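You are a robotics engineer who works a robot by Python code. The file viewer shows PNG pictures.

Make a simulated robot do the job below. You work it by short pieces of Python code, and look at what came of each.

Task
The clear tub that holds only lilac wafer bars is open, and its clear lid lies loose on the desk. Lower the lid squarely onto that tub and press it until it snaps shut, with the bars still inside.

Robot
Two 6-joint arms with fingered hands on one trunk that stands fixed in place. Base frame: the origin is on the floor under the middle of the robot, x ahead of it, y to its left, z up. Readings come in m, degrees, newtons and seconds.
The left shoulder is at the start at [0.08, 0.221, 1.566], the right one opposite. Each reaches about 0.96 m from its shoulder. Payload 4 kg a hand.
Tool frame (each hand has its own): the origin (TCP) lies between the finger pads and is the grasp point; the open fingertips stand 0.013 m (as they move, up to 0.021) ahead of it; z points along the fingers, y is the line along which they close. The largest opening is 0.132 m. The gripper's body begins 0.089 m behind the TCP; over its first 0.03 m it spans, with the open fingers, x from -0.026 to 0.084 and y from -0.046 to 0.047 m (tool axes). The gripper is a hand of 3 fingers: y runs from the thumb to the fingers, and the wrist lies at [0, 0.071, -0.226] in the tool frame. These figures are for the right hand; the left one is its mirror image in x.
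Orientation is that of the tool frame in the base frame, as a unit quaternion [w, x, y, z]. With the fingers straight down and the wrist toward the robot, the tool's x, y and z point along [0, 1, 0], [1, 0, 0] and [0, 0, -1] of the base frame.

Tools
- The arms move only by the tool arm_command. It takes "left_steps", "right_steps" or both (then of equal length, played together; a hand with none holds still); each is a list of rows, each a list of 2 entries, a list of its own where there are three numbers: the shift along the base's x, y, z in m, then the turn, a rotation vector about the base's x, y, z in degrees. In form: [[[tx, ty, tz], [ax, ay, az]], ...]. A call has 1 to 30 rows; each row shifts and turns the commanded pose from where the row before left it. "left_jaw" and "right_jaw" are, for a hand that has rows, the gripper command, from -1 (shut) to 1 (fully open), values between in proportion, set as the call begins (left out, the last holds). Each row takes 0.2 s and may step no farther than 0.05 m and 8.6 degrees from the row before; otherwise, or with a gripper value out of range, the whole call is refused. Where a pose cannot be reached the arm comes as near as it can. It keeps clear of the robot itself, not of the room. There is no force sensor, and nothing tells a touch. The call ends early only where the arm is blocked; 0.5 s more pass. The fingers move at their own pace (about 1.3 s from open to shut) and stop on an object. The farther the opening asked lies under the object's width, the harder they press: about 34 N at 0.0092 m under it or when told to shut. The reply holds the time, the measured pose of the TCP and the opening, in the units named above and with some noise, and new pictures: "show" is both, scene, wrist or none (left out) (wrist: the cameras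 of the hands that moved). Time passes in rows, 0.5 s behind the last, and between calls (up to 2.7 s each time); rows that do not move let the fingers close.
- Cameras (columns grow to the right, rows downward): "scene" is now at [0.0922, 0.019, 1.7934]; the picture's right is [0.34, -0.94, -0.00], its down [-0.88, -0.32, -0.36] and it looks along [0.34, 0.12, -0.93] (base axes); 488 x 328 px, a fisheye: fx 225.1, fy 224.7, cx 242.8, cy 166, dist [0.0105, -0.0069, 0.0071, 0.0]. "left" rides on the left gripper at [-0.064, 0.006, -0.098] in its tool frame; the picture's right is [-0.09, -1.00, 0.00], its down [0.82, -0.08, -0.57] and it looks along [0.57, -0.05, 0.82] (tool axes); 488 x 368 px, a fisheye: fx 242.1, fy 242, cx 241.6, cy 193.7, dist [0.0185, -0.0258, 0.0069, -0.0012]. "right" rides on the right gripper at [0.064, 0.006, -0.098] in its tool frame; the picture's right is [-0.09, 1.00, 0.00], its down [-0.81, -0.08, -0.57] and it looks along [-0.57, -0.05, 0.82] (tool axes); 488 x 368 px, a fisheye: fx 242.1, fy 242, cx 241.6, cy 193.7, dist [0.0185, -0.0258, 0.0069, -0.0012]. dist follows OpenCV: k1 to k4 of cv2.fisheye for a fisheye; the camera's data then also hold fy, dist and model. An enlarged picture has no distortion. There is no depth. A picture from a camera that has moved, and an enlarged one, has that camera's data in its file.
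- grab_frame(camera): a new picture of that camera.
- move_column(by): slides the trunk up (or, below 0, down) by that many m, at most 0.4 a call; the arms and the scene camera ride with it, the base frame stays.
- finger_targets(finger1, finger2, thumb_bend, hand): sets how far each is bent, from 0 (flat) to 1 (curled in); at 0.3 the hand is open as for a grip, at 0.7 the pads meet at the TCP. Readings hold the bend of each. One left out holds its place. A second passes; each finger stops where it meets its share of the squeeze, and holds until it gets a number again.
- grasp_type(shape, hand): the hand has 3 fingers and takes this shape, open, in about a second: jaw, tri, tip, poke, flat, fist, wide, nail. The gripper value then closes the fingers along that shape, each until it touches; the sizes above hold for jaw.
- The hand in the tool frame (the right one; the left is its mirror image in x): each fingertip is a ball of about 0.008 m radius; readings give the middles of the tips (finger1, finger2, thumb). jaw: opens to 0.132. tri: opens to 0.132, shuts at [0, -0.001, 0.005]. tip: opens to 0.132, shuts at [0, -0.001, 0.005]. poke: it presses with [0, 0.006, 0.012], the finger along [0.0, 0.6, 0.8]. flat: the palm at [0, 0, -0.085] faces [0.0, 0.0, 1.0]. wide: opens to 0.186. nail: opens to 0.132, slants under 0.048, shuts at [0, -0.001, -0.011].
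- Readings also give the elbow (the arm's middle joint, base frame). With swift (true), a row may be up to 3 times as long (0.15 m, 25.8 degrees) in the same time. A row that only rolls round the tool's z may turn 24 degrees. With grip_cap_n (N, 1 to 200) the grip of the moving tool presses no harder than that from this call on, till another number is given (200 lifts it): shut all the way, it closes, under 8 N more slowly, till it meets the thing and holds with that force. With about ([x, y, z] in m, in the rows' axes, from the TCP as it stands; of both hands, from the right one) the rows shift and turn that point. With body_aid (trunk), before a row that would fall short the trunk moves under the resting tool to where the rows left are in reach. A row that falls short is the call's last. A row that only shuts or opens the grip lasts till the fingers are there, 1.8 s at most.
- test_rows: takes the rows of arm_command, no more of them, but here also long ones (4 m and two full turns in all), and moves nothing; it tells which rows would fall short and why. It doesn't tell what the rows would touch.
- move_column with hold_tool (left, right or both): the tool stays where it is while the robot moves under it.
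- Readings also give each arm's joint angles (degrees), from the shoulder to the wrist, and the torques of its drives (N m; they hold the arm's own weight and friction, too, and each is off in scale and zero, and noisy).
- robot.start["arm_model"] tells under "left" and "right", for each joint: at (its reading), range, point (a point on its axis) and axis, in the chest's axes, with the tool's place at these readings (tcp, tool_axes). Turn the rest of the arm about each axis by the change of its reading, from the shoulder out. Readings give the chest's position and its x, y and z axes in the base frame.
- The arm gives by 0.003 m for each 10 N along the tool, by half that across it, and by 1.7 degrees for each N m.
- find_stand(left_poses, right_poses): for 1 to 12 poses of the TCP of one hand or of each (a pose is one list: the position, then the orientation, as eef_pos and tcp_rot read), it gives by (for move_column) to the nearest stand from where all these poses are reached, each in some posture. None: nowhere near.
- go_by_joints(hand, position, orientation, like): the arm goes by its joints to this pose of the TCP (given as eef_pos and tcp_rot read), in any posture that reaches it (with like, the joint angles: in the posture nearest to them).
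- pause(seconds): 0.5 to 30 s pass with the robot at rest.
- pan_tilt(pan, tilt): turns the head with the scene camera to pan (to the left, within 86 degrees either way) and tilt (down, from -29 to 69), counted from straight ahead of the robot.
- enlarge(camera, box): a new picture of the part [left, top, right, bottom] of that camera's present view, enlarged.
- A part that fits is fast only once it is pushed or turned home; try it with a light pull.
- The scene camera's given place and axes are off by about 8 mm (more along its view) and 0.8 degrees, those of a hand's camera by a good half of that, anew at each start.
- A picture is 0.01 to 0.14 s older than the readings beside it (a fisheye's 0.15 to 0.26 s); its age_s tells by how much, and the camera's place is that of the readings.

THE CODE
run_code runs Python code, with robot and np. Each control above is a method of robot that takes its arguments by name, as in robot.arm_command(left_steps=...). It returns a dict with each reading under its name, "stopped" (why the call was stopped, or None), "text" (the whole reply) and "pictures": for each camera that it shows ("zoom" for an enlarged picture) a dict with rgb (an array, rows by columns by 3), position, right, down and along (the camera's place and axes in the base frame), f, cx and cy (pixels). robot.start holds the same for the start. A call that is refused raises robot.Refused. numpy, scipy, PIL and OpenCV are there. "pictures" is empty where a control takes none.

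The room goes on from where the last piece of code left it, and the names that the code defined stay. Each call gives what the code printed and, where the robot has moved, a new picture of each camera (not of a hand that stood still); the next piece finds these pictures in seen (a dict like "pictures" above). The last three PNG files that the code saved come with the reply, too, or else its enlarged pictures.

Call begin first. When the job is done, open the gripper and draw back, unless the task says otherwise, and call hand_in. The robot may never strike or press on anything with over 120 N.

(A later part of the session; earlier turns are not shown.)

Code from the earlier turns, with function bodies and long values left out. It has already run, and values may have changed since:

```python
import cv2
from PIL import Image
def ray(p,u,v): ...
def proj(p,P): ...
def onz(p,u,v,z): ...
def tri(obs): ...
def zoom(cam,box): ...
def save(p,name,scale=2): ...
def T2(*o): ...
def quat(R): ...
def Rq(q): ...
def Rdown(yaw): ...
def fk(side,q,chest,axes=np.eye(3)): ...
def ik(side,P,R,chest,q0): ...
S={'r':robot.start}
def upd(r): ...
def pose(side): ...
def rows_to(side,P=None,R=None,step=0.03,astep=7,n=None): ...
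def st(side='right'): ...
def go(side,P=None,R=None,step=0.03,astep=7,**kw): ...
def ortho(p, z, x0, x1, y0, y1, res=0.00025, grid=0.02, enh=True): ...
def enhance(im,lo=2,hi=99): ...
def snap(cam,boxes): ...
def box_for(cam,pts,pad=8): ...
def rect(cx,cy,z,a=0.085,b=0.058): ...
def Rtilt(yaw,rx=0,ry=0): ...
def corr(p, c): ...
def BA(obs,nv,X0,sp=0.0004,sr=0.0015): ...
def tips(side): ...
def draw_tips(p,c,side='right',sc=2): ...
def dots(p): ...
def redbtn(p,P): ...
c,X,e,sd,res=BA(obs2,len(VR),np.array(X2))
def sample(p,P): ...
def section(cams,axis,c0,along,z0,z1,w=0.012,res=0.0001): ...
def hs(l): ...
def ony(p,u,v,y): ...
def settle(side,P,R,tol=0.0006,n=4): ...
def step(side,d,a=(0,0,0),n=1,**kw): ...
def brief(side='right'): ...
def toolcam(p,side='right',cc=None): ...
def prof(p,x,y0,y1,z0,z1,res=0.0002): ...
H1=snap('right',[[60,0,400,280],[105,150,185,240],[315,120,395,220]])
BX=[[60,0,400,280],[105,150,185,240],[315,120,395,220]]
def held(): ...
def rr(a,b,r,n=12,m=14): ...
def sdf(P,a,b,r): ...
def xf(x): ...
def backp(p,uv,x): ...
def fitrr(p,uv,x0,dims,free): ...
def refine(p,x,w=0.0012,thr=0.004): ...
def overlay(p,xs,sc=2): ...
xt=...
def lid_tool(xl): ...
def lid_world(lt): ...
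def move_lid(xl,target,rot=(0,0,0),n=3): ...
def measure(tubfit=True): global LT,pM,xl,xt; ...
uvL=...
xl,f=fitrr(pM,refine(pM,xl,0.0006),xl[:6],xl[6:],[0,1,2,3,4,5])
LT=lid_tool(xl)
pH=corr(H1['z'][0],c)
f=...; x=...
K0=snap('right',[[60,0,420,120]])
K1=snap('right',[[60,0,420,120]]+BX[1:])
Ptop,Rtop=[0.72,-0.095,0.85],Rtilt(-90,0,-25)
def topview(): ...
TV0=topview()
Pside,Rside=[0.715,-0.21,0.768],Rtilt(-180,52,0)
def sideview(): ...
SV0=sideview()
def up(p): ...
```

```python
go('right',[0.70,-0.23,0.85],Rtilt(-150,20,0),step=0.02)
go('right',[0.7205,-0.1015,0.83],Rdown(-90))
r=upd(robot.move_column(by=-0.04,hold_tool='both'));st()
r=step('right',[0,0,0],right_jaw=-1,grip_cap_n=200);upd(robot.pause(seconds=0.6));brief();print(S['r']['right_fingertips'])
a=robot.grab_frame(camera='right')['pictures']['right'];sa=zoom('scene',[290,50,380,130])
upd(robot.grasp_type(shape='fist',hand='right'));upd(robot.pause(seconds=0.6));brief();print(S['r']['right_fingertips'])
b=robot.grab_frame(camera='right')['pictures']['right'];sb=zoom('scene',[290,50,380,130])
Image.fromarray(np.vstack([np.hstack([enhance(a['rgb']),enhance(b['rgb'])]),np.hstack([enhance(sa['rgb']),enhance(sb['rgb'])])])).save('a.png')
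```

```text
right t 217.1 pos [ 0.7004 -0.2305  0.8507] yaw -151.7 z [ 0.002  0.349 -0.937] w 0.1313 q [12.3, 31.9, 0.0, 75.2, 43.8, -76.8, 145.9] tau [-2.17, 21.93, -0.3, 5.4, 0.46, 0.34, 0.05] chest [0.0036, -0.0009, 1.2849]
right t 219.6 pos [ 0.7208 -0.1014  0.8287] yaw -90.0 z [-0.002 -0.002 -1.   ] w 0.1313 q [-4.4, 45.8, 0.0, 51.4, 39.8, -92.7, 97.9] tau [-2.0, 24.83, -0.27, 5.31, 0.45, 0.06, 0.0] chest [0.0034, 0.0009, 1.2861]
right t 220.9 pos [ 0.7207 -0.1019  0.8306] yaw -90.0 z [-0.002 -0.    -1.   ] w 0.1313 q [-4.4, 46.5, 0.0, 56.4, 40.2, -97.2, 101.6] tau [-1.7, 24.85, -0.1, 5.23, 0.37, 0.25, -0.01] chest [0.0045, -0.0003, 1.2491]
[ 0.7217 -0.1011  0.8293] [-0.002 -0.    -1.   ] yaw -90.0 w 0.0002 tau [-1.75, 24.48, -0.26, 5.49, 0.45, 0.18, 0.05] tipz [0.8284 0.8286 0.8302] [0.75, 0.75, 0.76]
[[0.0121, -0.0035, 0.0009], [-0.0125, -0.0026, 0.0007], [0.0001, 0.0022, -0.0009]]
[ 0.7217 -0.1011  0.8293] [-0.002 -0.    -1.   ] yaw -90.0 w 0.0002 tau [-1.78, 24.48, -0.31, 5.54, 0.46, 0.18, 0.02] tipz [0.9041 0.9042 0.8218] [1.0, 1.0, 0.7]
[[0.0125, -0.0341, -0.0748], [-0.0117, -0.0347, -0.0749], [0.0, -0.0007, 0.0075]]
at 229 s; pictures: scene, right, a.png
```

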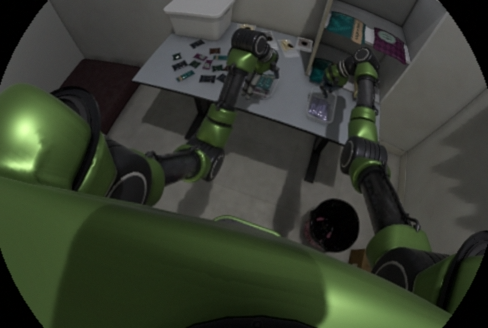

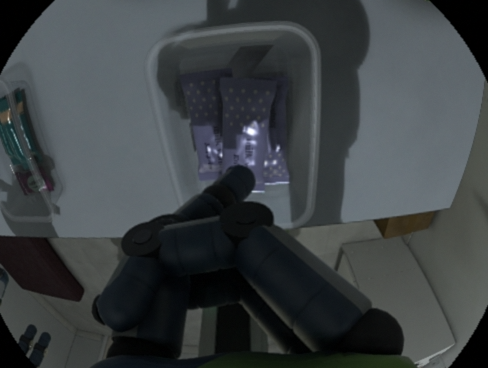

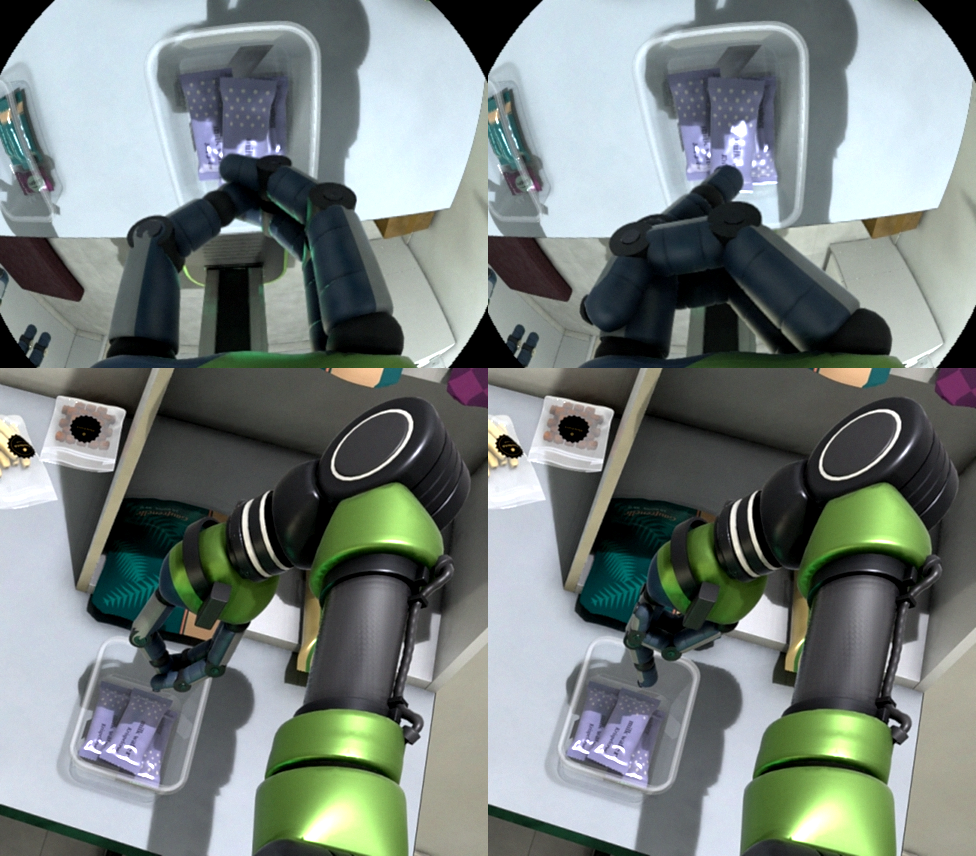

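```python
upd(robot.grasp_type(shape='jaw',hand='right'))
step('right',[0,0,0],right_jaw=-0.2);upd(robot.pause(seconds=1.0));brief();print(S['r']['right_fingertips'])
tz=np.array(S['r']['right_fingertips'])[:,2].max()
zc=0.7735+0.008+tz;print('expected contact',zc)
go('right',[0.7205,-0.1015,zc+0.008],Rdown(-90),step=0.01);settle('right',[0.7205,-0.1015,zc+0.005],Rdown(-90),tol=0.001,n=2)
def tau(n=3):
    T=[];Pp=[]
    for _ in range(n):
        upd(robot.pause(seconds=0.5));T.append(S['r']['right_joint torques']);Pp.append(pose('right')[0])
    return np.mean(T,0),np.mean(Pp,0)
def force(dt):
    ch=np.array(S['r']['chest position']);q=np.array(S['r']['right_joint angles']);p0=fk('right',q,ch)[0]
    J=np.array([(fk('right',q+np.eye(7)[i]*0.1,ch)[0]-p0)/np.radians(0.1) for i in range(7)])
    w=np.array([1/.3,1/.4,0,1/.25,1/.08,1/.08,1/.05])
    return -np.linalg.lstsq(J*w[:,None],dt*w,rcond=None)[0],J
t0,p0=tau();print(t0,p0);print(force(t0*0)[1].round(2))
for k in range(8):
    step('right',[0,0,-0.0015]);brief()
    if S['r']['right_joint torques'][1]<t0[1]-2: break
```

```text
[ 0.7217 -0.1011  0.8293] [-0.002 -0.    -1.   ] yaw -90.0 w 0.0255 tau [-1.72, 24.57, -0.2, 5.52, 0.45, 0.14, 0.04] tipz [0.8389 0.8244 0.8338] [0.8, 0.54, 0.67]
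[[0.0121, -0.009, -0.0096], [-0.012, 0.0333, 0.0049], [-0.0003, -0.0035, -0.0045]]
expected contact 0.7864
right t 238.2 pos [ 0.7205 -0.1006  0.794 ] yaw -90.0 z [-0.002 -0.    -1.   ] w 0.0255 q [-4.4, 45.7, 0.0, 52.0, 39.9, -93.2, 98.2] tau [-1.52, 24.8, -0.23, 5.29, 0.45, 0.23, -0.01] chest [0.0047, -0.0004, 1.2491]
err [ 0.  -1.  -2.7] [ 0.   -0.11  0.  ]
err [-0.2 -0.2 -2.2] [ 0.34  0.34 -0.11]
[-1.70666667 24.28333333 -0.19333333  5.52666667  0.45        0.13333333
  0.03666667] [ 0.71986667 -0.102       0.7914    ]
[[ 0.12 -0.64  0.  ]
 [ 0.45  0.03  0.65]
 [ 0.    0.    0.  ]
 [ 0.22  0.02  0.35]
 [-0.03  0.22  0.07]
 [ 0.22  0.03  0.01]
 [-0.09 -0.   -0.  ]]
[ 0.7201 -0.1029  0.7892] [ 0.002  0.002 -1.   ] yaw -89.9 w 0.0255 tau [-1.45, 24.7, -0.22, 5.27, 0.42, 0.26, 0.0] tipz [0.7988 0.7842 0.7937] [0.8, 0.54, 0.67]
[ 0.7191 -0.1027  0.7891] [ 0.004  0.002 -1.   ] yaw -89.9 w 0.0256 tau [-1.15, 21.58, -0.2, 4.45, 0.23, -0.01, 0.01] tipz [0.7988 0.7841 0.7936] [0.8, 0.54, 0.67]
at 250 s; pictures: scene, right
```

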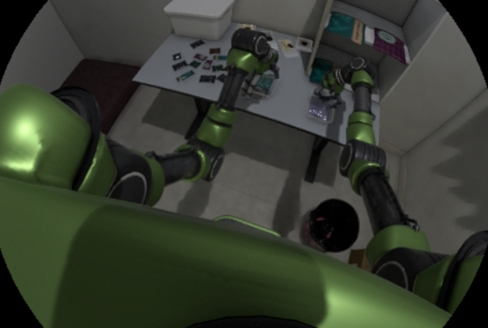

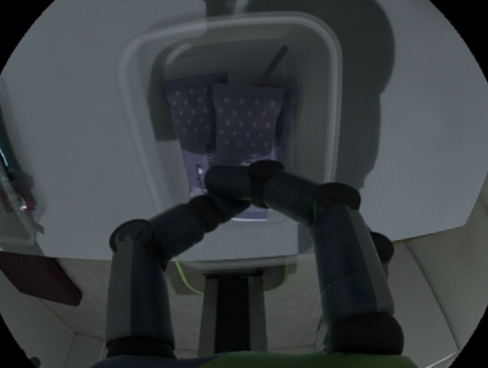

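```python
step('right',[0,0,0.04],n=6);brief()
upd(robot.finger_targets(finger1=0.9,hand='right'));brief()
upd(robot.finger_targets(thumb_bend=0.3,hand='right'));brief()
upd(robot.finger_targets(finger1=0.3,finger2=0.3,hand='right'));upd(robot.pause(seconds=1.0));brief()
upd(robot.grasp_type(shape='jaw',hand='right'));upd(robot.pause(seconds=0.6));brief();print(S['r']['right_fingertips'])
if S['r']['right_gripper_width']>0.12:
    step('right',[0,0,0],right_jaw=-0.2);upd(robot.pause(seconds=1.0));brief();print(S['r']['right_fingertips'])
```

```text
[ 0.7197 -0.1027  0.8276] [ 0.004  0.004 -1.   ] yaw -89.9 w 0.0256 tau [-1.28, 24.08, -0.25, 5.72, 0.53, 0.09, 0.07] tipz [0.8373 0.8225 0.8321] [0.8, 0.54, 0.67]
[ 0.7197 -0.1028  0.8275] [ 0.004  0.002 -1.   ] yaw -89.9 w 0.0212 tau [-1.73, 24.48, -0.07, 5.51, 0.45, 0.17, 0.02] tipz [0.8514 0.8225 0.8241] [0.9, 0.54, 0.54]
[ 0.7197 -0.1028  0.8275] [ 0.004  0.002 -1.   ] yaw -89.9 w 0.0486 tau [-1.68, 24.37, -0.2, 5.31, 0.47, 0.2, 0.03] tipz [0.8531 0.8225 0.8238] [0.9, 0.54, 0.31]
[ 0.7197 -0.1028  0.8275] [ 0.004  0.002 -1.   ] yaw -89.9 w 0.1349 tau [-1.61, 24.38, -0.2, 5.35, 0.46, 0.18, 0.03] tipz [0.8212 0.8223 0.8233] [0.3, 0.3, 0.3]
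[ 0.7197 -0.1028  0.8275] [ 0.004  0.002 -1.   ] yaw -89.9 w 0.1316 tau [-1.73, 24.28, -0.23, 5.46, 0.45, 0.17, 0.02] tipz [0.8212 0.8223 0.8233] [0.3, 0.3, 0.3]
[[0.0127, 0.0742, 0.0062], [-0.0116, 0.0741, 0.005], [0.0003, -0.0761, 0.0044]]
[ 0.7197 -0.1028  0.8275] [ 0.004  0.002 -1.   ] yaw -89.9 w 0.0524 tau [-1.61, 24.44, -0.23, 5.54, 0.48, 0.14, 0.04] tipz [0.8231 0.8225 0.8238] [0.54, 0.55, 0.54]
[[0.012, 0.034, 0.0044], [-0.0121, 0.033, 0.0049], [0.0004, -0.0347, 0.0038]]
at 263 s; pictures: scene, right
```

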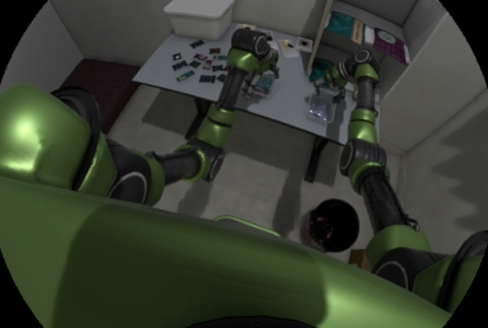

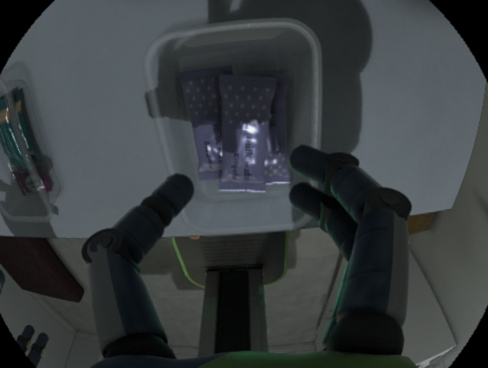

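```python
Rp=Rtilt(-90,-0.4,0)
go('right',[0.7205,-0.1015,0.795],Rp,step=0.01);settle('right',[0.7205,-0.1015,0.792],Rp,tol=0.001,n=2)
t0,p0=tau()
def rep():
    F,_=force(np.array(S['r']['right_joint torques'])-t0);p,R=pose('right')
    print('F',np.round(F,1),'tcp',np.round(p,4),np.round(R[:,2],3),'tipz',np.round(tips('right')[:,2],4),'w',S['r']['right_gripper_width'],'t',S['r']['right_joint torques'][1]);return F
down=0
for k in range(14):
    r=step('right',[0,0,-0.0015]);down+=0.0015;F=rep()
    if r['stopped'] or F[2]>34: break
print(down)
```

```text
right t 263.8 pos [ 0.7214 -0.1012  0.7956] yaw -89.88 z [-0.006 -0.008 -1.   ] w 0.0524 q [-4.6, 46.0, 0.0, 51.9, 39.4, -93.3, 98.5] tau [-1.9, 23.9, -0.24, 5.84, 0.44, 0.2, 0.06] chest [0.0047, -0.0003, 1.2491]
err [-0.8 -0.4 -3.7] [ 0.06 -0.34 -0.11]
err [2.3 0.9 0.1] [-0.17  0.11 -0.  ]
F [-0.4 -0.1  0.3] tcp [ 0.7222 -0.1002  0.7899] [ 0.002 -0.004 -1.   ] tipz [0.7857 0.7851 0.786 ] w 0.0524 t 24.72
F [-0.5  0.1  0.5] tcp [ 0.7231 -0.0999  0.789 ] [ 0.002 -0.004 -1.   ] tipz [0.7848 0.7842 0.7851] w 0.0524 t 24.52
F [-1.1  0.7  3. ] tcp [ 0.7233 -0.0999  0.7888] [ 0.004 -0.004 -1.   ] tipz [0.7846 0.784  0.7849] w 0.0524 t 23.23
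F [-1.6  0.5  5.3] tcp [ 0.7219 -0.1002  0.789 ] [ 0.006 -0.002 -1.   ] tipz [0.7847 0.7841 0.7851] w 0.0526 t 22.1
F [-1.9  0.4  6.6] tcp [ 0.7219 -0.1003  0.7889] [ 0.006 -0.002 -1.   ] tipz [0.7846 0.784  0.785 ] w 0.0526 t 20.46
F [-1.1  0.8  9.2] tcp [ 0.7221 -0.1005  0.7893] [ 0.006 -0.004 -1.   ] tipz [0.7843 0.7845 0.7854] w 0.0522 t 19.16
F [-2.7  0.1 12.1] tcp [ 0.7222 -0.1005  0.7892] [ 0.008  0.    -1.   ] tipz [0.7841 0.7835 0.7854] w 0.0527 t 18.05
F [-3.4 -0.9 13.8] tcp [ 0.7223 -0.1006  0.7891] [ 0.008 -0.002 -1.   ] tipz [0.7841 0.7835 0.7849] w 0.0534 t 17.39
F [-4.7 -0.7 17.8] tcp [ 0.7224 -0.1004  0.789 ] [ 0.006 -0.004 -1.   ] tipz [0.784  0.7835 0.7848] w 0.0531 t 15.13
F [-5.5 -2.1 20.4] tcp [ 0.7224 -0.1002  0.7889] [ 0.006 -0.004 -1.   ] tipz [0.7839 0.7834 0.7847] w 0.0531 t 14.03
F [-4.7 -1.1 23.4] tcp [ 0.7224 -0.1004  0.7889] [ 0.006 -0.002 -1.   ] tipz [0.7838 0.7833 0.7847] w 0.0531 t 11.26
F [-5.7 -1.2 27. ] tcp [ 0.7224 -0.1007  0.789 ] [ 0.008  0.    -1.   ] tipz [0.7839 0.7836 0.785 ] w 0.0534 t 9.49
F [-8.9 -3.  31.8] tcp [ 0.7229 -0.1     0.7888] [ 0.01  -0.002 -1.   ] tipz [0.7838 0.7835 0.7847] w 0.0531 t 7.89
F [-10.1  -2.3  33.7] tcp [ 0.723  -0.0995  0.7888] [ 0.004 -0.004 -1.   ] tipz [0.7836 0.7839 0.7844] w 0.0519 t 7.04
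0.021
at 277 s; pictures: scene, right
```

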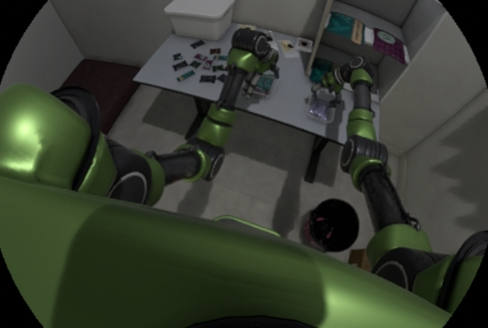

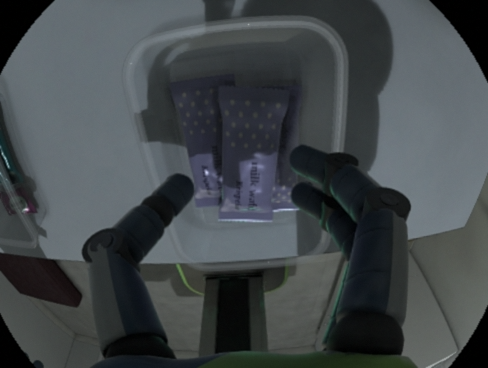

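```python
Q0=zoom('right',[100,0,370,290])
for k in range(12):
    r=step('right',[0.0003,0,-0.0015]);down+=0.0015;F=rep()
    if r['stopped'] or F[2]>55 or S['r']['right_gripper_width']<0.04: break
print(down);upd(robot.pause(seconds=1.0));rep()
Q1=zoom('right',[100,0,370,290])
save(np.hstack([enhance(Q0['rgb']),enhance(Q1['rgb'])]),'a.png',1.5)
```

```text
F [-11.1  -2.6  36.1] tcp [ 0.7231 -0.0996  0.7889] [ 0.004 -0.004 -1.   ] tipz [0.7837 0.784  0.7845] w 0.0519 t 6.05
F [-10.7  -2.1  36.8] tcp [ 0.7222 -0.1     0.7889] [ 0.008 -0.004 -1.   ] tipz [0.7837 0.7839 0.7845] w 0.0521 t 5.28
F [-11.1  -2.7  40.9] tcp [ 0.7223 -0.1     0.7888] [ 0.008 -0.002 -1.   ] tipz [0.7836 0.7838 0.7844] w 0.0524 t 2.31
F [-12.2  -3.   43. ] tcp [ 0.7223 -0.1001  0.7888] [ 0.008 -0.004 -1.   ] tipz [0.7836 0.7838 0.7844] w 0.0524 t 1.98
F [-14.4  -3.4  45.8] tcp [ 0.7224 -0.0998  0.7887] [ 0.004 -0.004 -1.   ] tipz [0.7835 0.7838 0.7843] w 0.0525 t 0.43
F [-3.1 -2.  45.1] tcp [ 0.7283 -0.0997  0.7873] [ 0.018  0.    -1.   ] tipz [0.781  0.7821 0.7828] w 0.0528 t -4.21
F [-3.4 -2.2 46.8] tcp [ 0.7284 -0.1     0.7871] [ 0.02   0.002 -1.   ] tipz [0.7822 0.782  0.7827] w 0.0535 t -5.03
F [-4.8 -1.5 51.2] tcp [ 0.7293 -0.0982  0.7889] [ 0.02   0.004 -1.   ] tipz [0.7839 0.7837 0.7854] w 0.0526 t -7.81
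F [-6.  -1.6 51.8] tcp [ 0.7294 -0.0986  0.7889] [ 0.02  -0.002 -1.   ] tipz [0.7841 0.7839 0.7853] w 0.053 t -7.23
F [-8.9 -1.8 55.8] tcp [ 0.7295 -0.0984  0.7887] [ 0.016 -0.002 -1.   ] tipz [0.7839 0.7838 0.7851] w 0.0538 t -8.71
0.03600000000000001
F [-9.2 -1.8 56.1] tcp [ 0.7295 -0.0983  0.7889] [ 0.016  0.004 -1.   ] tipz [0.7838 0.7838 0.7855] w 0.0528 t -9.09
at 285 s; pictures: scene, right, a.png
```

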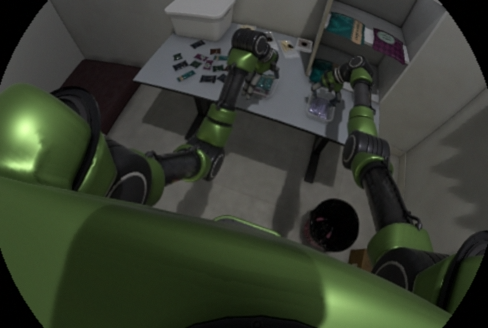

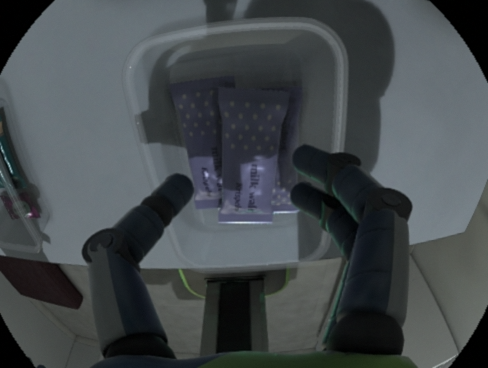

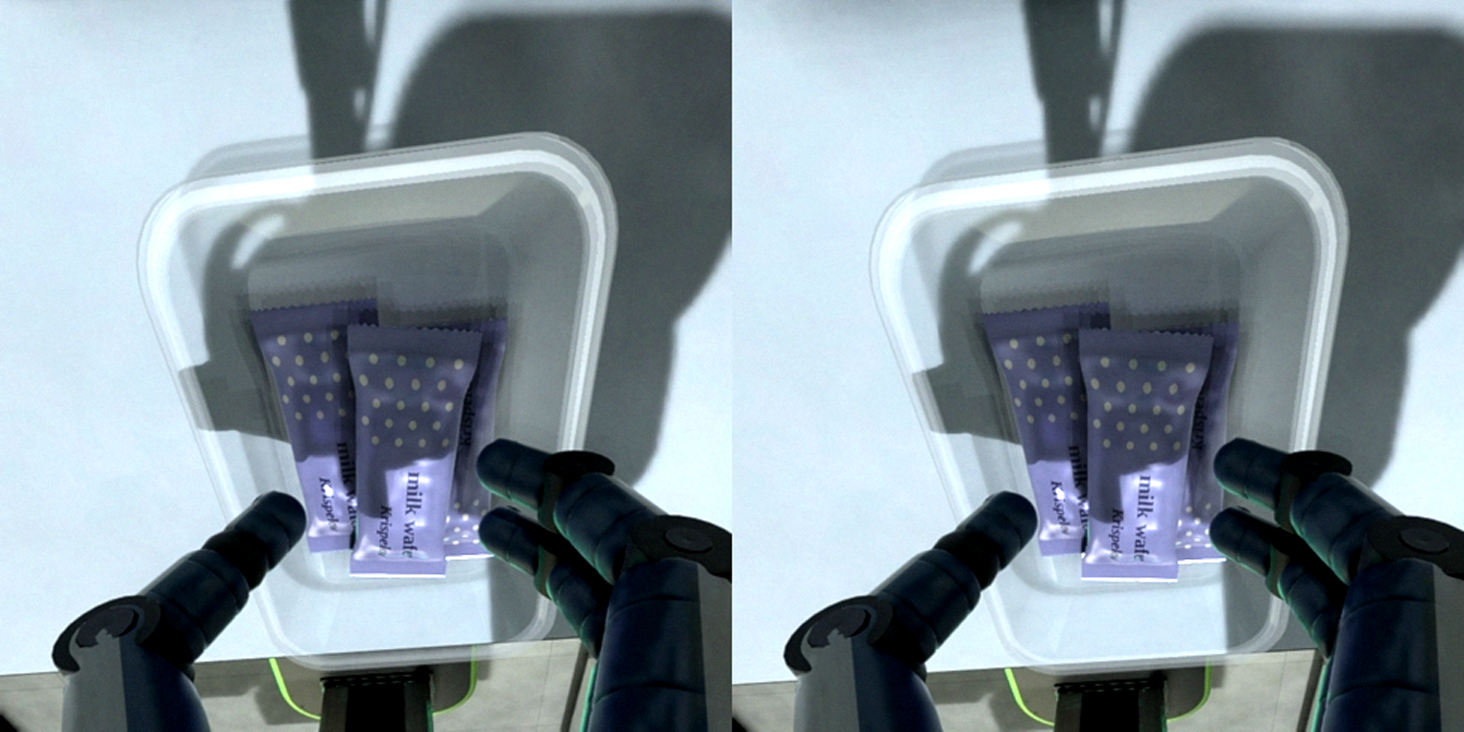

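```python
step('right',[0,0,0.018],n=6);rep()
step('right',[0,0,0.012],n=6);rep()
step('right',[0,0,0.012],n=6);rep()
step('right',[0,0,0.03],n=4);rep()
step('right',[0,0,0],right_jaw=1)
r=upd(robot.move_column(by=0.037,hold_tool='both'))
TV1=topview();SV1=sideview()
o=[ortho(corr(t['z'][0],c),0.772,0.62,0.825,-0.175,-0.03,res=0.0002) for t in (TV0,TV1)]
Image.fromarray(np.hstack(o)).save('a.png')
save(up(SV1['z'][0]),'b.png');save(np.vstack([np.hstack([up(z)[120:330] for z in s['z'][1:]]) for s in (SV0,SV1)]),'c.png',1.8)
```

```text
F [ 2.1  1.4 24.2] tcp [ 0.7286 -0.0991  0.7878] [ 0.014 -0.002 -1.   ] tipz [0.7827 0.7814 0.7826] w 0.0502 t 7.3
F [0.6 0.2 3.8] tcp [ 0.7264 -0.1016  0.7904] [ 0.004 -0.008 -1.   ] tipz [0.7848 0.7849 0.7857] w 0.0548 t 21.47
F [ 0.5  0.2 -1. ] tcp [ 0.7243 -0.1005  0.7979] [ 0.002 -0.004 -1.   ] tipz [0.7926 0.7929 0.7933] w 0.0521 t 25.14
F [ 0.1  0.2 -0.2] tcp [ 0.7256 -0.1015  0.8288] [ 0.002 -0.004 -1.   ] tipz [0.8235 0.8238 0.8242] w 0.0521 t 25.03
right t 294.9 pos [ 0.7194 -0.0941  0.8511] yaw -90.0 z [ 0.422  0.    -0.907] w 0.1314 q [-5.9, 28.2, 0.0, 82.6, 37.7, -83.3, 91.5] tau [-1.51, 19.83, -0.25, 5.63, 0.46, 0.59, -0.04] chest [0.0041, 0.0015, 1.2846]
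right t 298.2 pos [ 0.6997 -0.2307  0.8496] yaw -151.76 z [ 0.     0.346 -0.938] w 0.1314 q [12.1, 31.8, 0.0, 75.7, 43.2, -76.9, 146.4] tau [-1.28, 20.63, -0.29, 5.95, 0.6, 0.49, 0.11] chest [0.0042, -0.0011, 1.2848]
every row is in reach
right fingertips at the last pose, as now bent (base frame): [[0.641, -0.213, 0.756], [0.641, -0.198, 0.775], [0.79, -0.206, 0.766]]
right t 300.2 pos [ 0.7141 -0.21    0.7687] yaw -179.93 z [-0.004  0.788 -0.616] w 0.1314 q [16.5, 37.2, 0.0, 42.5, 62.9, -58.7, 158.6] tau [-2.0, 22.76, -0.22, 5.25, 0.81, 0.15, 0.13] chest [0.0042, -0.0011, 1.2848]
at 301 s; pictures: scene, right, left, a.png, b.png, c.png
```

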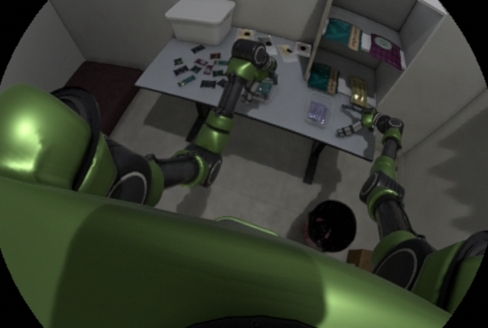

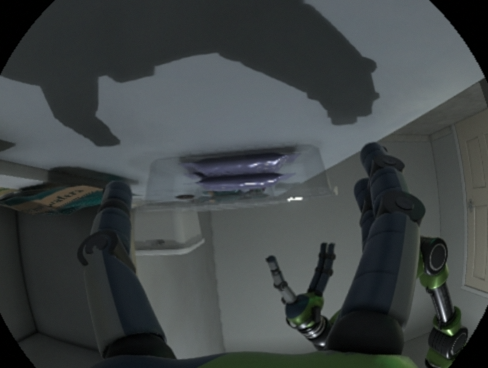

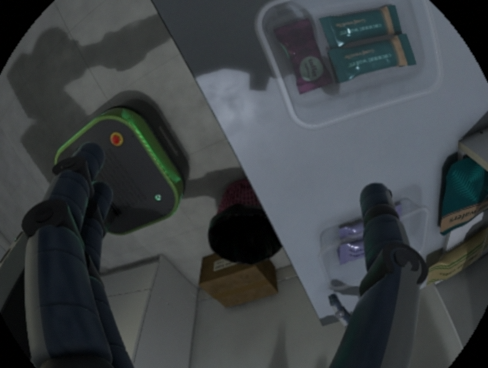

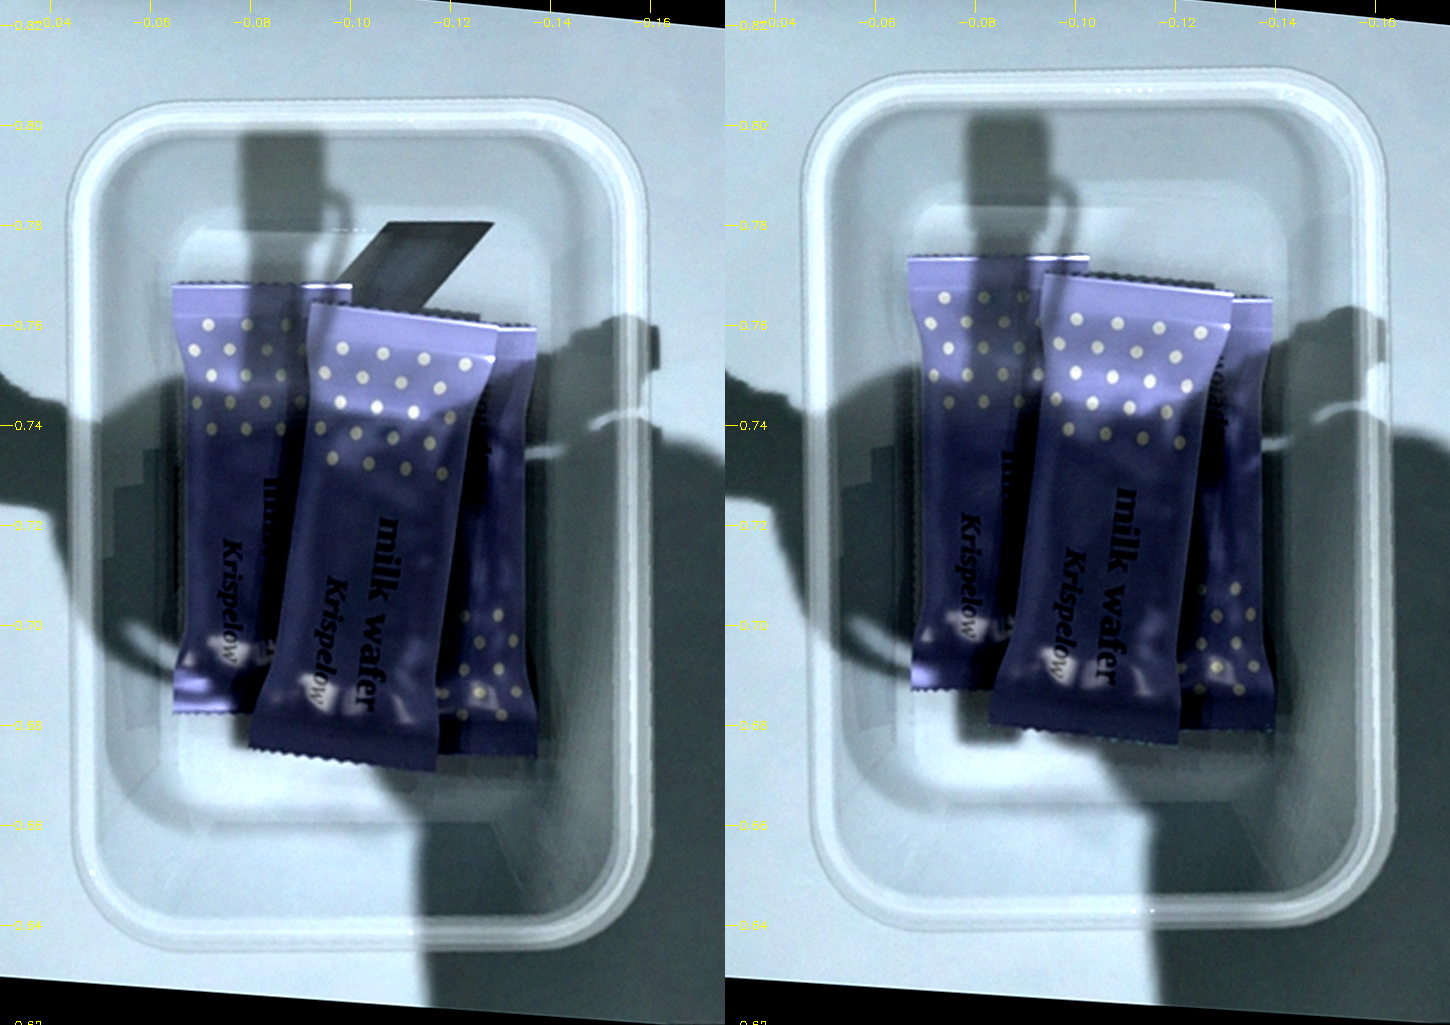

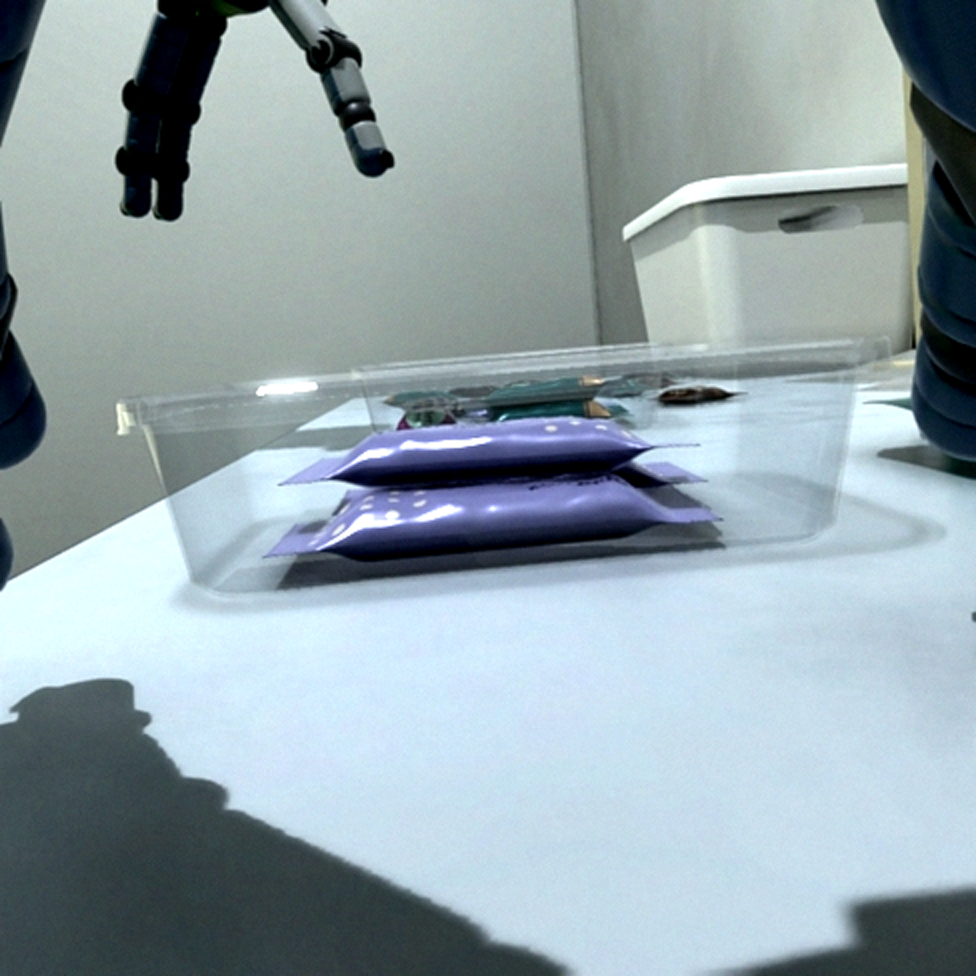

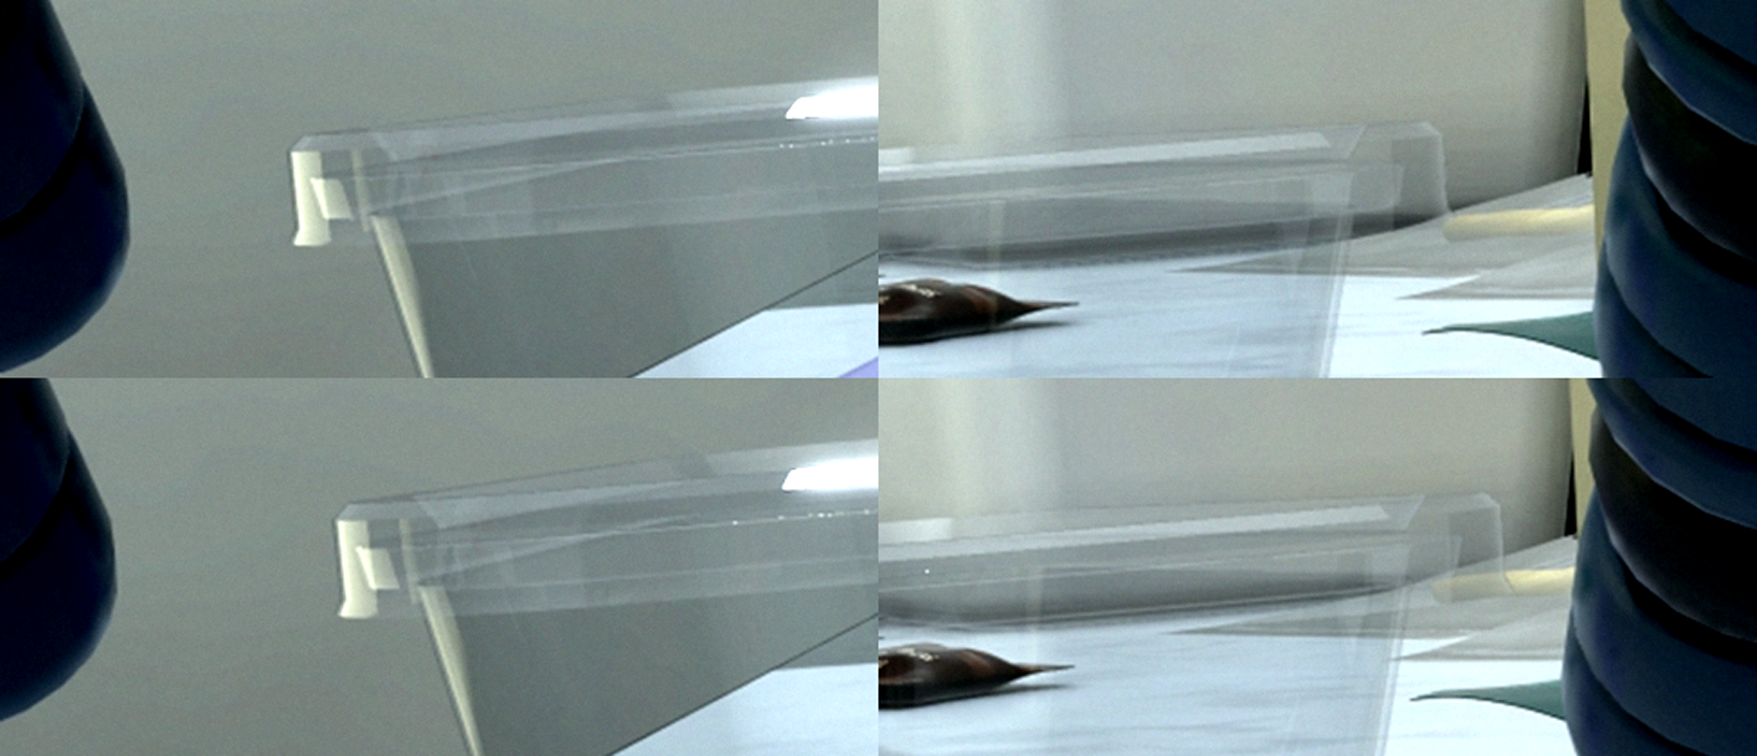

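```python
go('right',[0.60,-0.20,0.768],Rside,step=0.02);upd(robot.pause(seconds=0.6))
N1=snap('right',[box_for('right',[[.62,.08,.755],[.68,.08,.785],[.62,.2,.785]],3),box_for('right',[[.63,-.16,.755],[.68,-.16,.785],[.63,-.04,.785]],3)])
save(np.hstack([up(z) for z in N1['z']]),'c.png',1.8)
```

```text
right t 302.6 pos [ 0.6007 -0.199   0.7689] yaw 179.82 z [ 0.003  0.789 -0.614] w 0.1314 q [19.3, 14.4, 0.0, 78.5, 57.9, -67.3, 169.8] tau [-1.31, 16.22, -0.25, 5.44, 0.84, 0.14, 0.22] chest [0.0039, -0.0013, 1.2841]
at 303 s; pictures: scene, right, c.png
```

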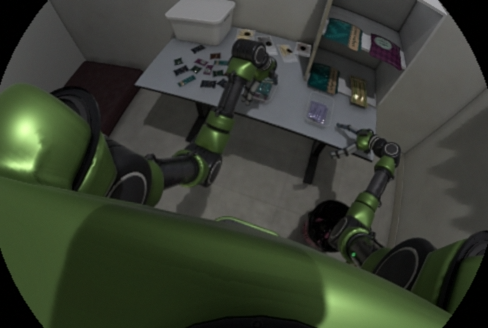

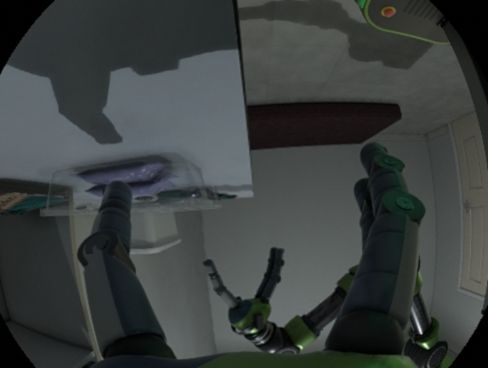

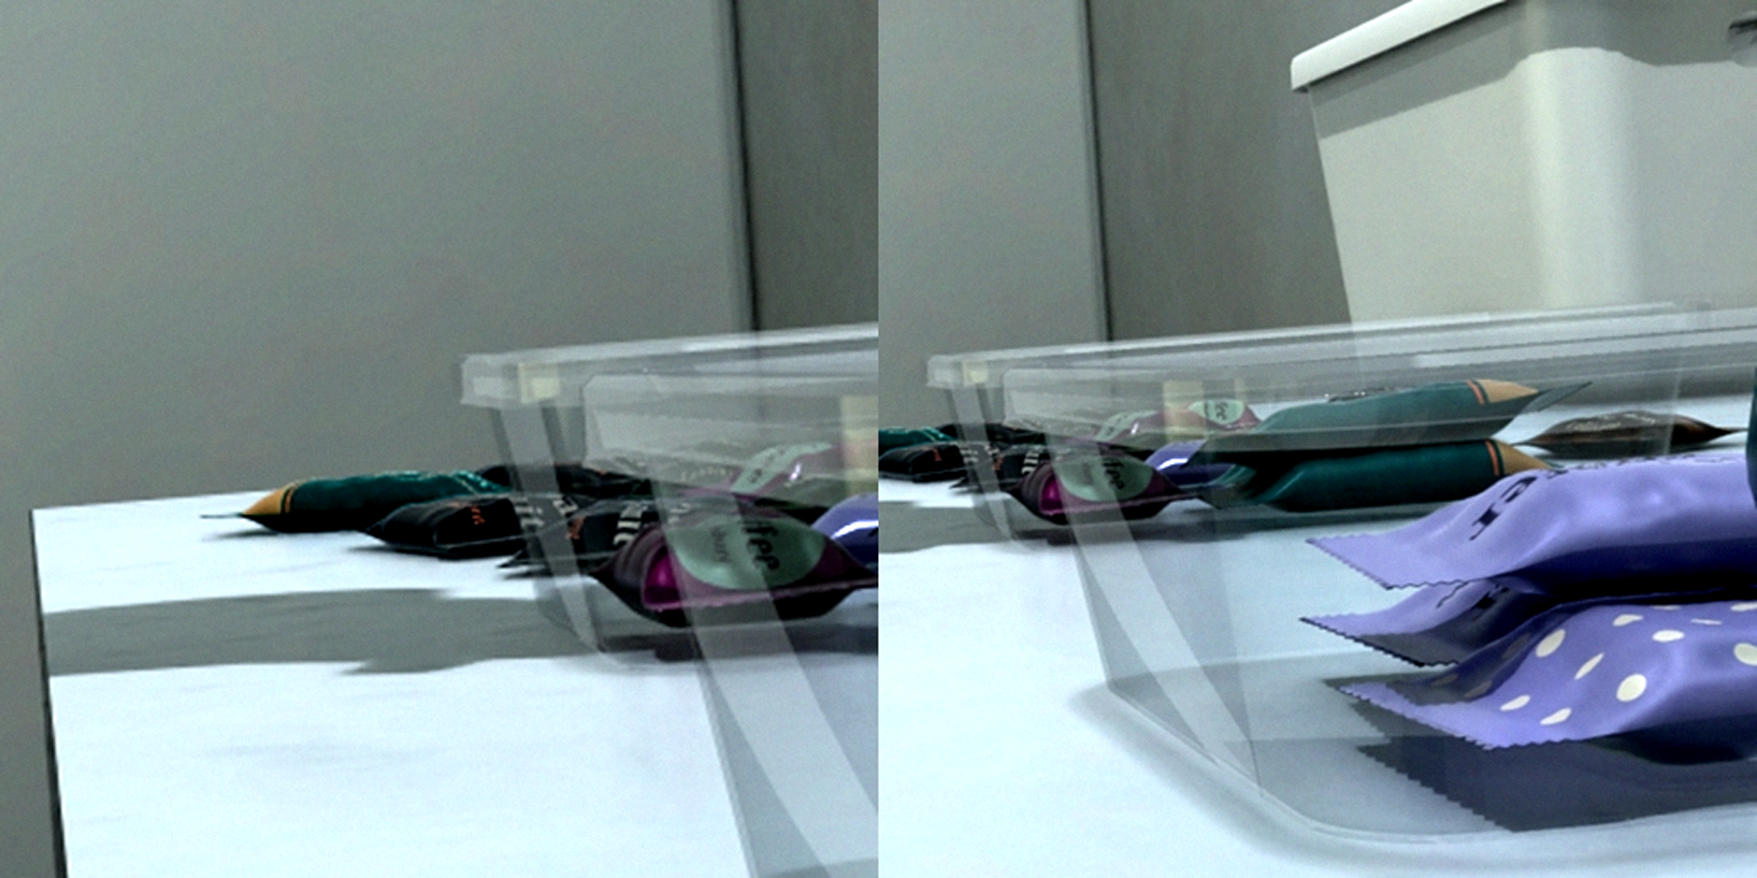

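```python
go('right',[0.66,-0.24,0.85],Rtilt(-150,20,0),step=0.02)
Rt=Rtilt(-89.4,-0.3,0)
go('right',[0.7255,-0.1043,0.83],Rt)
go('right',[0.7255,-0.1043,0.80],Rt,step=0.01);settle('right',[0.7255,-0.1043,0.797],Rt,tol=0.001,n=2);upd(robot.pause(seconds=0.5));brief()
U0=snap('right',[[100,0,370,290]])
im=ortho(corr(U0['z'][0],c),0.773,0.62,0.825,-0.195,-0.015,res=0.0003)
for T in tips('right'): cv2.circle(im,(int((-0.015-T[1])/.0003),int((0.825-T[0])/.0003)),int(.008/.0003),(255,0,0),1)
Image.fromarray(im).save('a.png')
```

```text
right t 305.2 pos [ 0.6608 -0.2414  0.8479] yaw -151.33 z [ 0.005  0.34  -0.94 ] w 0.1314 q [14.2, 26.1, 0.0, 84.7, 43.9, -80.5, 146.8] tau [-1.31, 18.94, -0.21, 5.87, 0.46, 0.37, 0.14] chest [0.0043, -0.0012, 1.2841]
right t 307.7 pos [ 0.7252 -0.1027  0.8305] yaw -89.54 z [-0.004 -0.    -1.   ] w 0.1314 q [-4.3, 47.1, 0.0, 49.7, 39.8, -92.8, 97.3] tau [-2.03, 25.08, -0.2, 5.25, 0.54, 0.2, 0.02] chest [0.0041, 0.0005, 1.2836]
right t 308.9 pos [ 0.7256 -0.1046  0.8005] yaw -89.54 z [-0.002 -0.008 -1.   ] w 0.1314 q [-4.2, 47.7, 0.0, 43.6, 39.4, -88.6, 93.7] tau [-1.48, 24.88, -0.2, 5.38, 0.43, 0.19, 0.0] chest [0.0041, 0.0002, 1.2836]
err [-0.2  0.3 -3.7] [0.16 0.   0.14]
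err [ 0.3 -0.4  0.1] [0.16 0.   0.14]
[ 0.7252 -0.1039  0.7969] [ 0.    -0.008 -1.   ] yaw -89.5 w 0.1314 tau [-1.77, 24.9, -0.24, 5.45, 0.44, 0.09, 0.02] tipz [0.7927 0.7928 0.7923] [0.3, 0.3, 0.29]
at 313 s; pictures: scene, right, a.png
```

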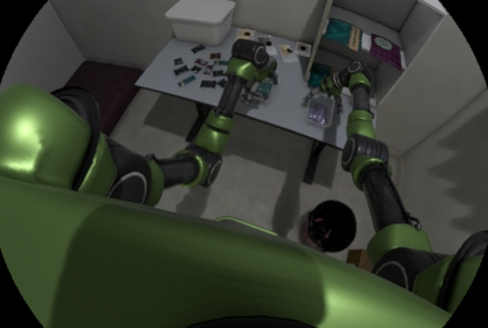

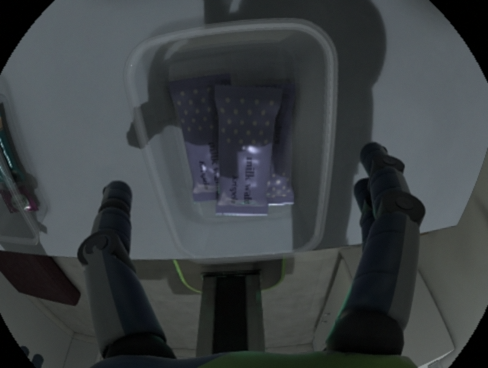

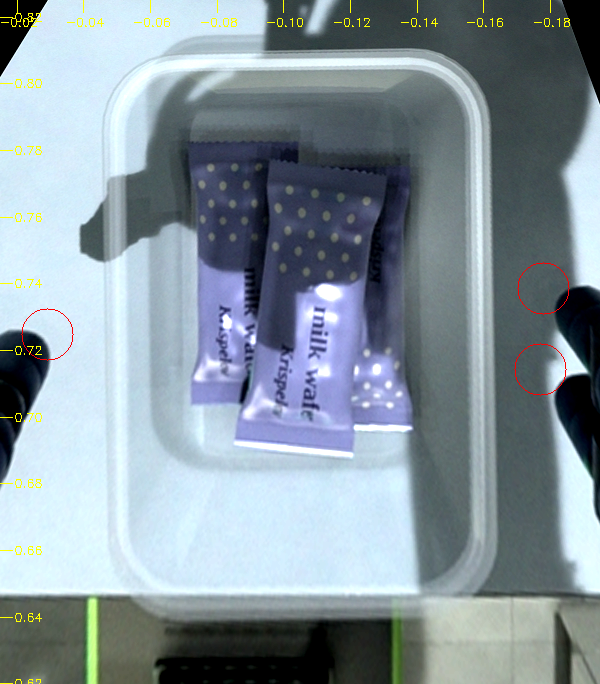

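```python
step('right',[0,-0.0006,-0.018],n=6);settle('right',[0.7255,-0.1047,0.778],Rt,tol=0.0009,n=2);upd(robot.pause(seconds=0.5));brief()
tb,_=tau()
step('right',[0,0,0],right_jaw=0.55,grip_cap_n=7);upd(robot.pause(seconds=1.0));brief()
UB=[[100,0,370,290],[105,150,185,240],[315,120,395,220]]
U1=snap('right',UB);UL1=zoom('left',[310,180,440,300]);US1=zoom('scene',[295,85,350,135]);z1=pose('right')[0]
step('right',[0,0,0.005],n=3);brief();upd(robot.pause(seconds=0.5));brief()
U2=snap('right',UB);UL2=zoom('left',[310,180,440,300]);US2=zoom('scene',[295,85,350,135]);z2=pose('right')[0]
step('right',[0,0,-0.005],n=4);brief()
print('rise',z2-z1)
save(np.hstack([enhance(U1['z'][0]['rgb']),enhance(U2['z'][0]['rgb'])]),'a.png',1.5)
Image.fromarray(np.vstack([np.hstack([enhance(z['rgb']) for z in U['z'][1:]]) for U in (U1,U2)])).save('b.png')
Image.fromarray(np.vstack([np.hstack([enhance(UL1['rgb']),enhance(UL2['rgb'])]),np.hstack([enhance(US1['rgb']),enhance(US2['rgb'])])])).save('c.png')
```

```text
err [-1.2  1.2 -0.8] [0.16 0.   0.14]
err [-0.2 -0.3 -1.6] [ 0.16 -0.23 -0.43]
[ 0.7245 -0.1044  0.7767] [ 0.006 -0.006 -1.   ] yaw -89.5 w 0.1314 tau [-1.75, 24.79, -0.29, 5.38, 0.45, 0.08, 0.02] tipz [0.7724 0.7724 0.7722] [0.3, 0.3, 0.29]
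[ 0.7246 -0.1043  0.7766] [ 0.006 -0.006 -1.   ] yaw -89.5 w 0.1153 tau [-1.63, 24.93, -0.07, 5.46, 0.44, 0.09, 0.03] tipz [0.7705 0.7722 0.7717] [0.36, 0.36, 0.35]
[ 0.7254 -0.1048  0.7823] [ 0.006 -0.006 -1.   ] yaw -89.5 w 0.1153 tau [-1.26, 24.72, -0.08, 5.86, 0.47, 0.02, 0.06] tipz [0.7762 0.7779 0.7774] [0.36, 0.36, 0.35]
[ 0.7254 -0.1049  0.7823] [ 0.006 -0.006 -1.   ] yaw -89.5 w 0.1153 tau [-1.71, 25.1, -0.18, 5.65, 0.5, 0.13, 0.02] tipz [0.7762 0.7779 0.7774] [0.36, 0.36, 0.35]
[ 0.725  -0.1055  0.7772] [ 0.006 -0.006 -1.   ] yaw -89.5 w 0.1153 tau [-2.08, 25.42, -0.28, 5.44, 0.5, 0.17, -0.01] tipz [0.7711 0.7728 0.7723] [0.36, 0.36, 0.35]
rise [ 0.0008 -0.0006  0.0057]
at 327 s; pictures: scene, right, a.png, b.png, c.png
```

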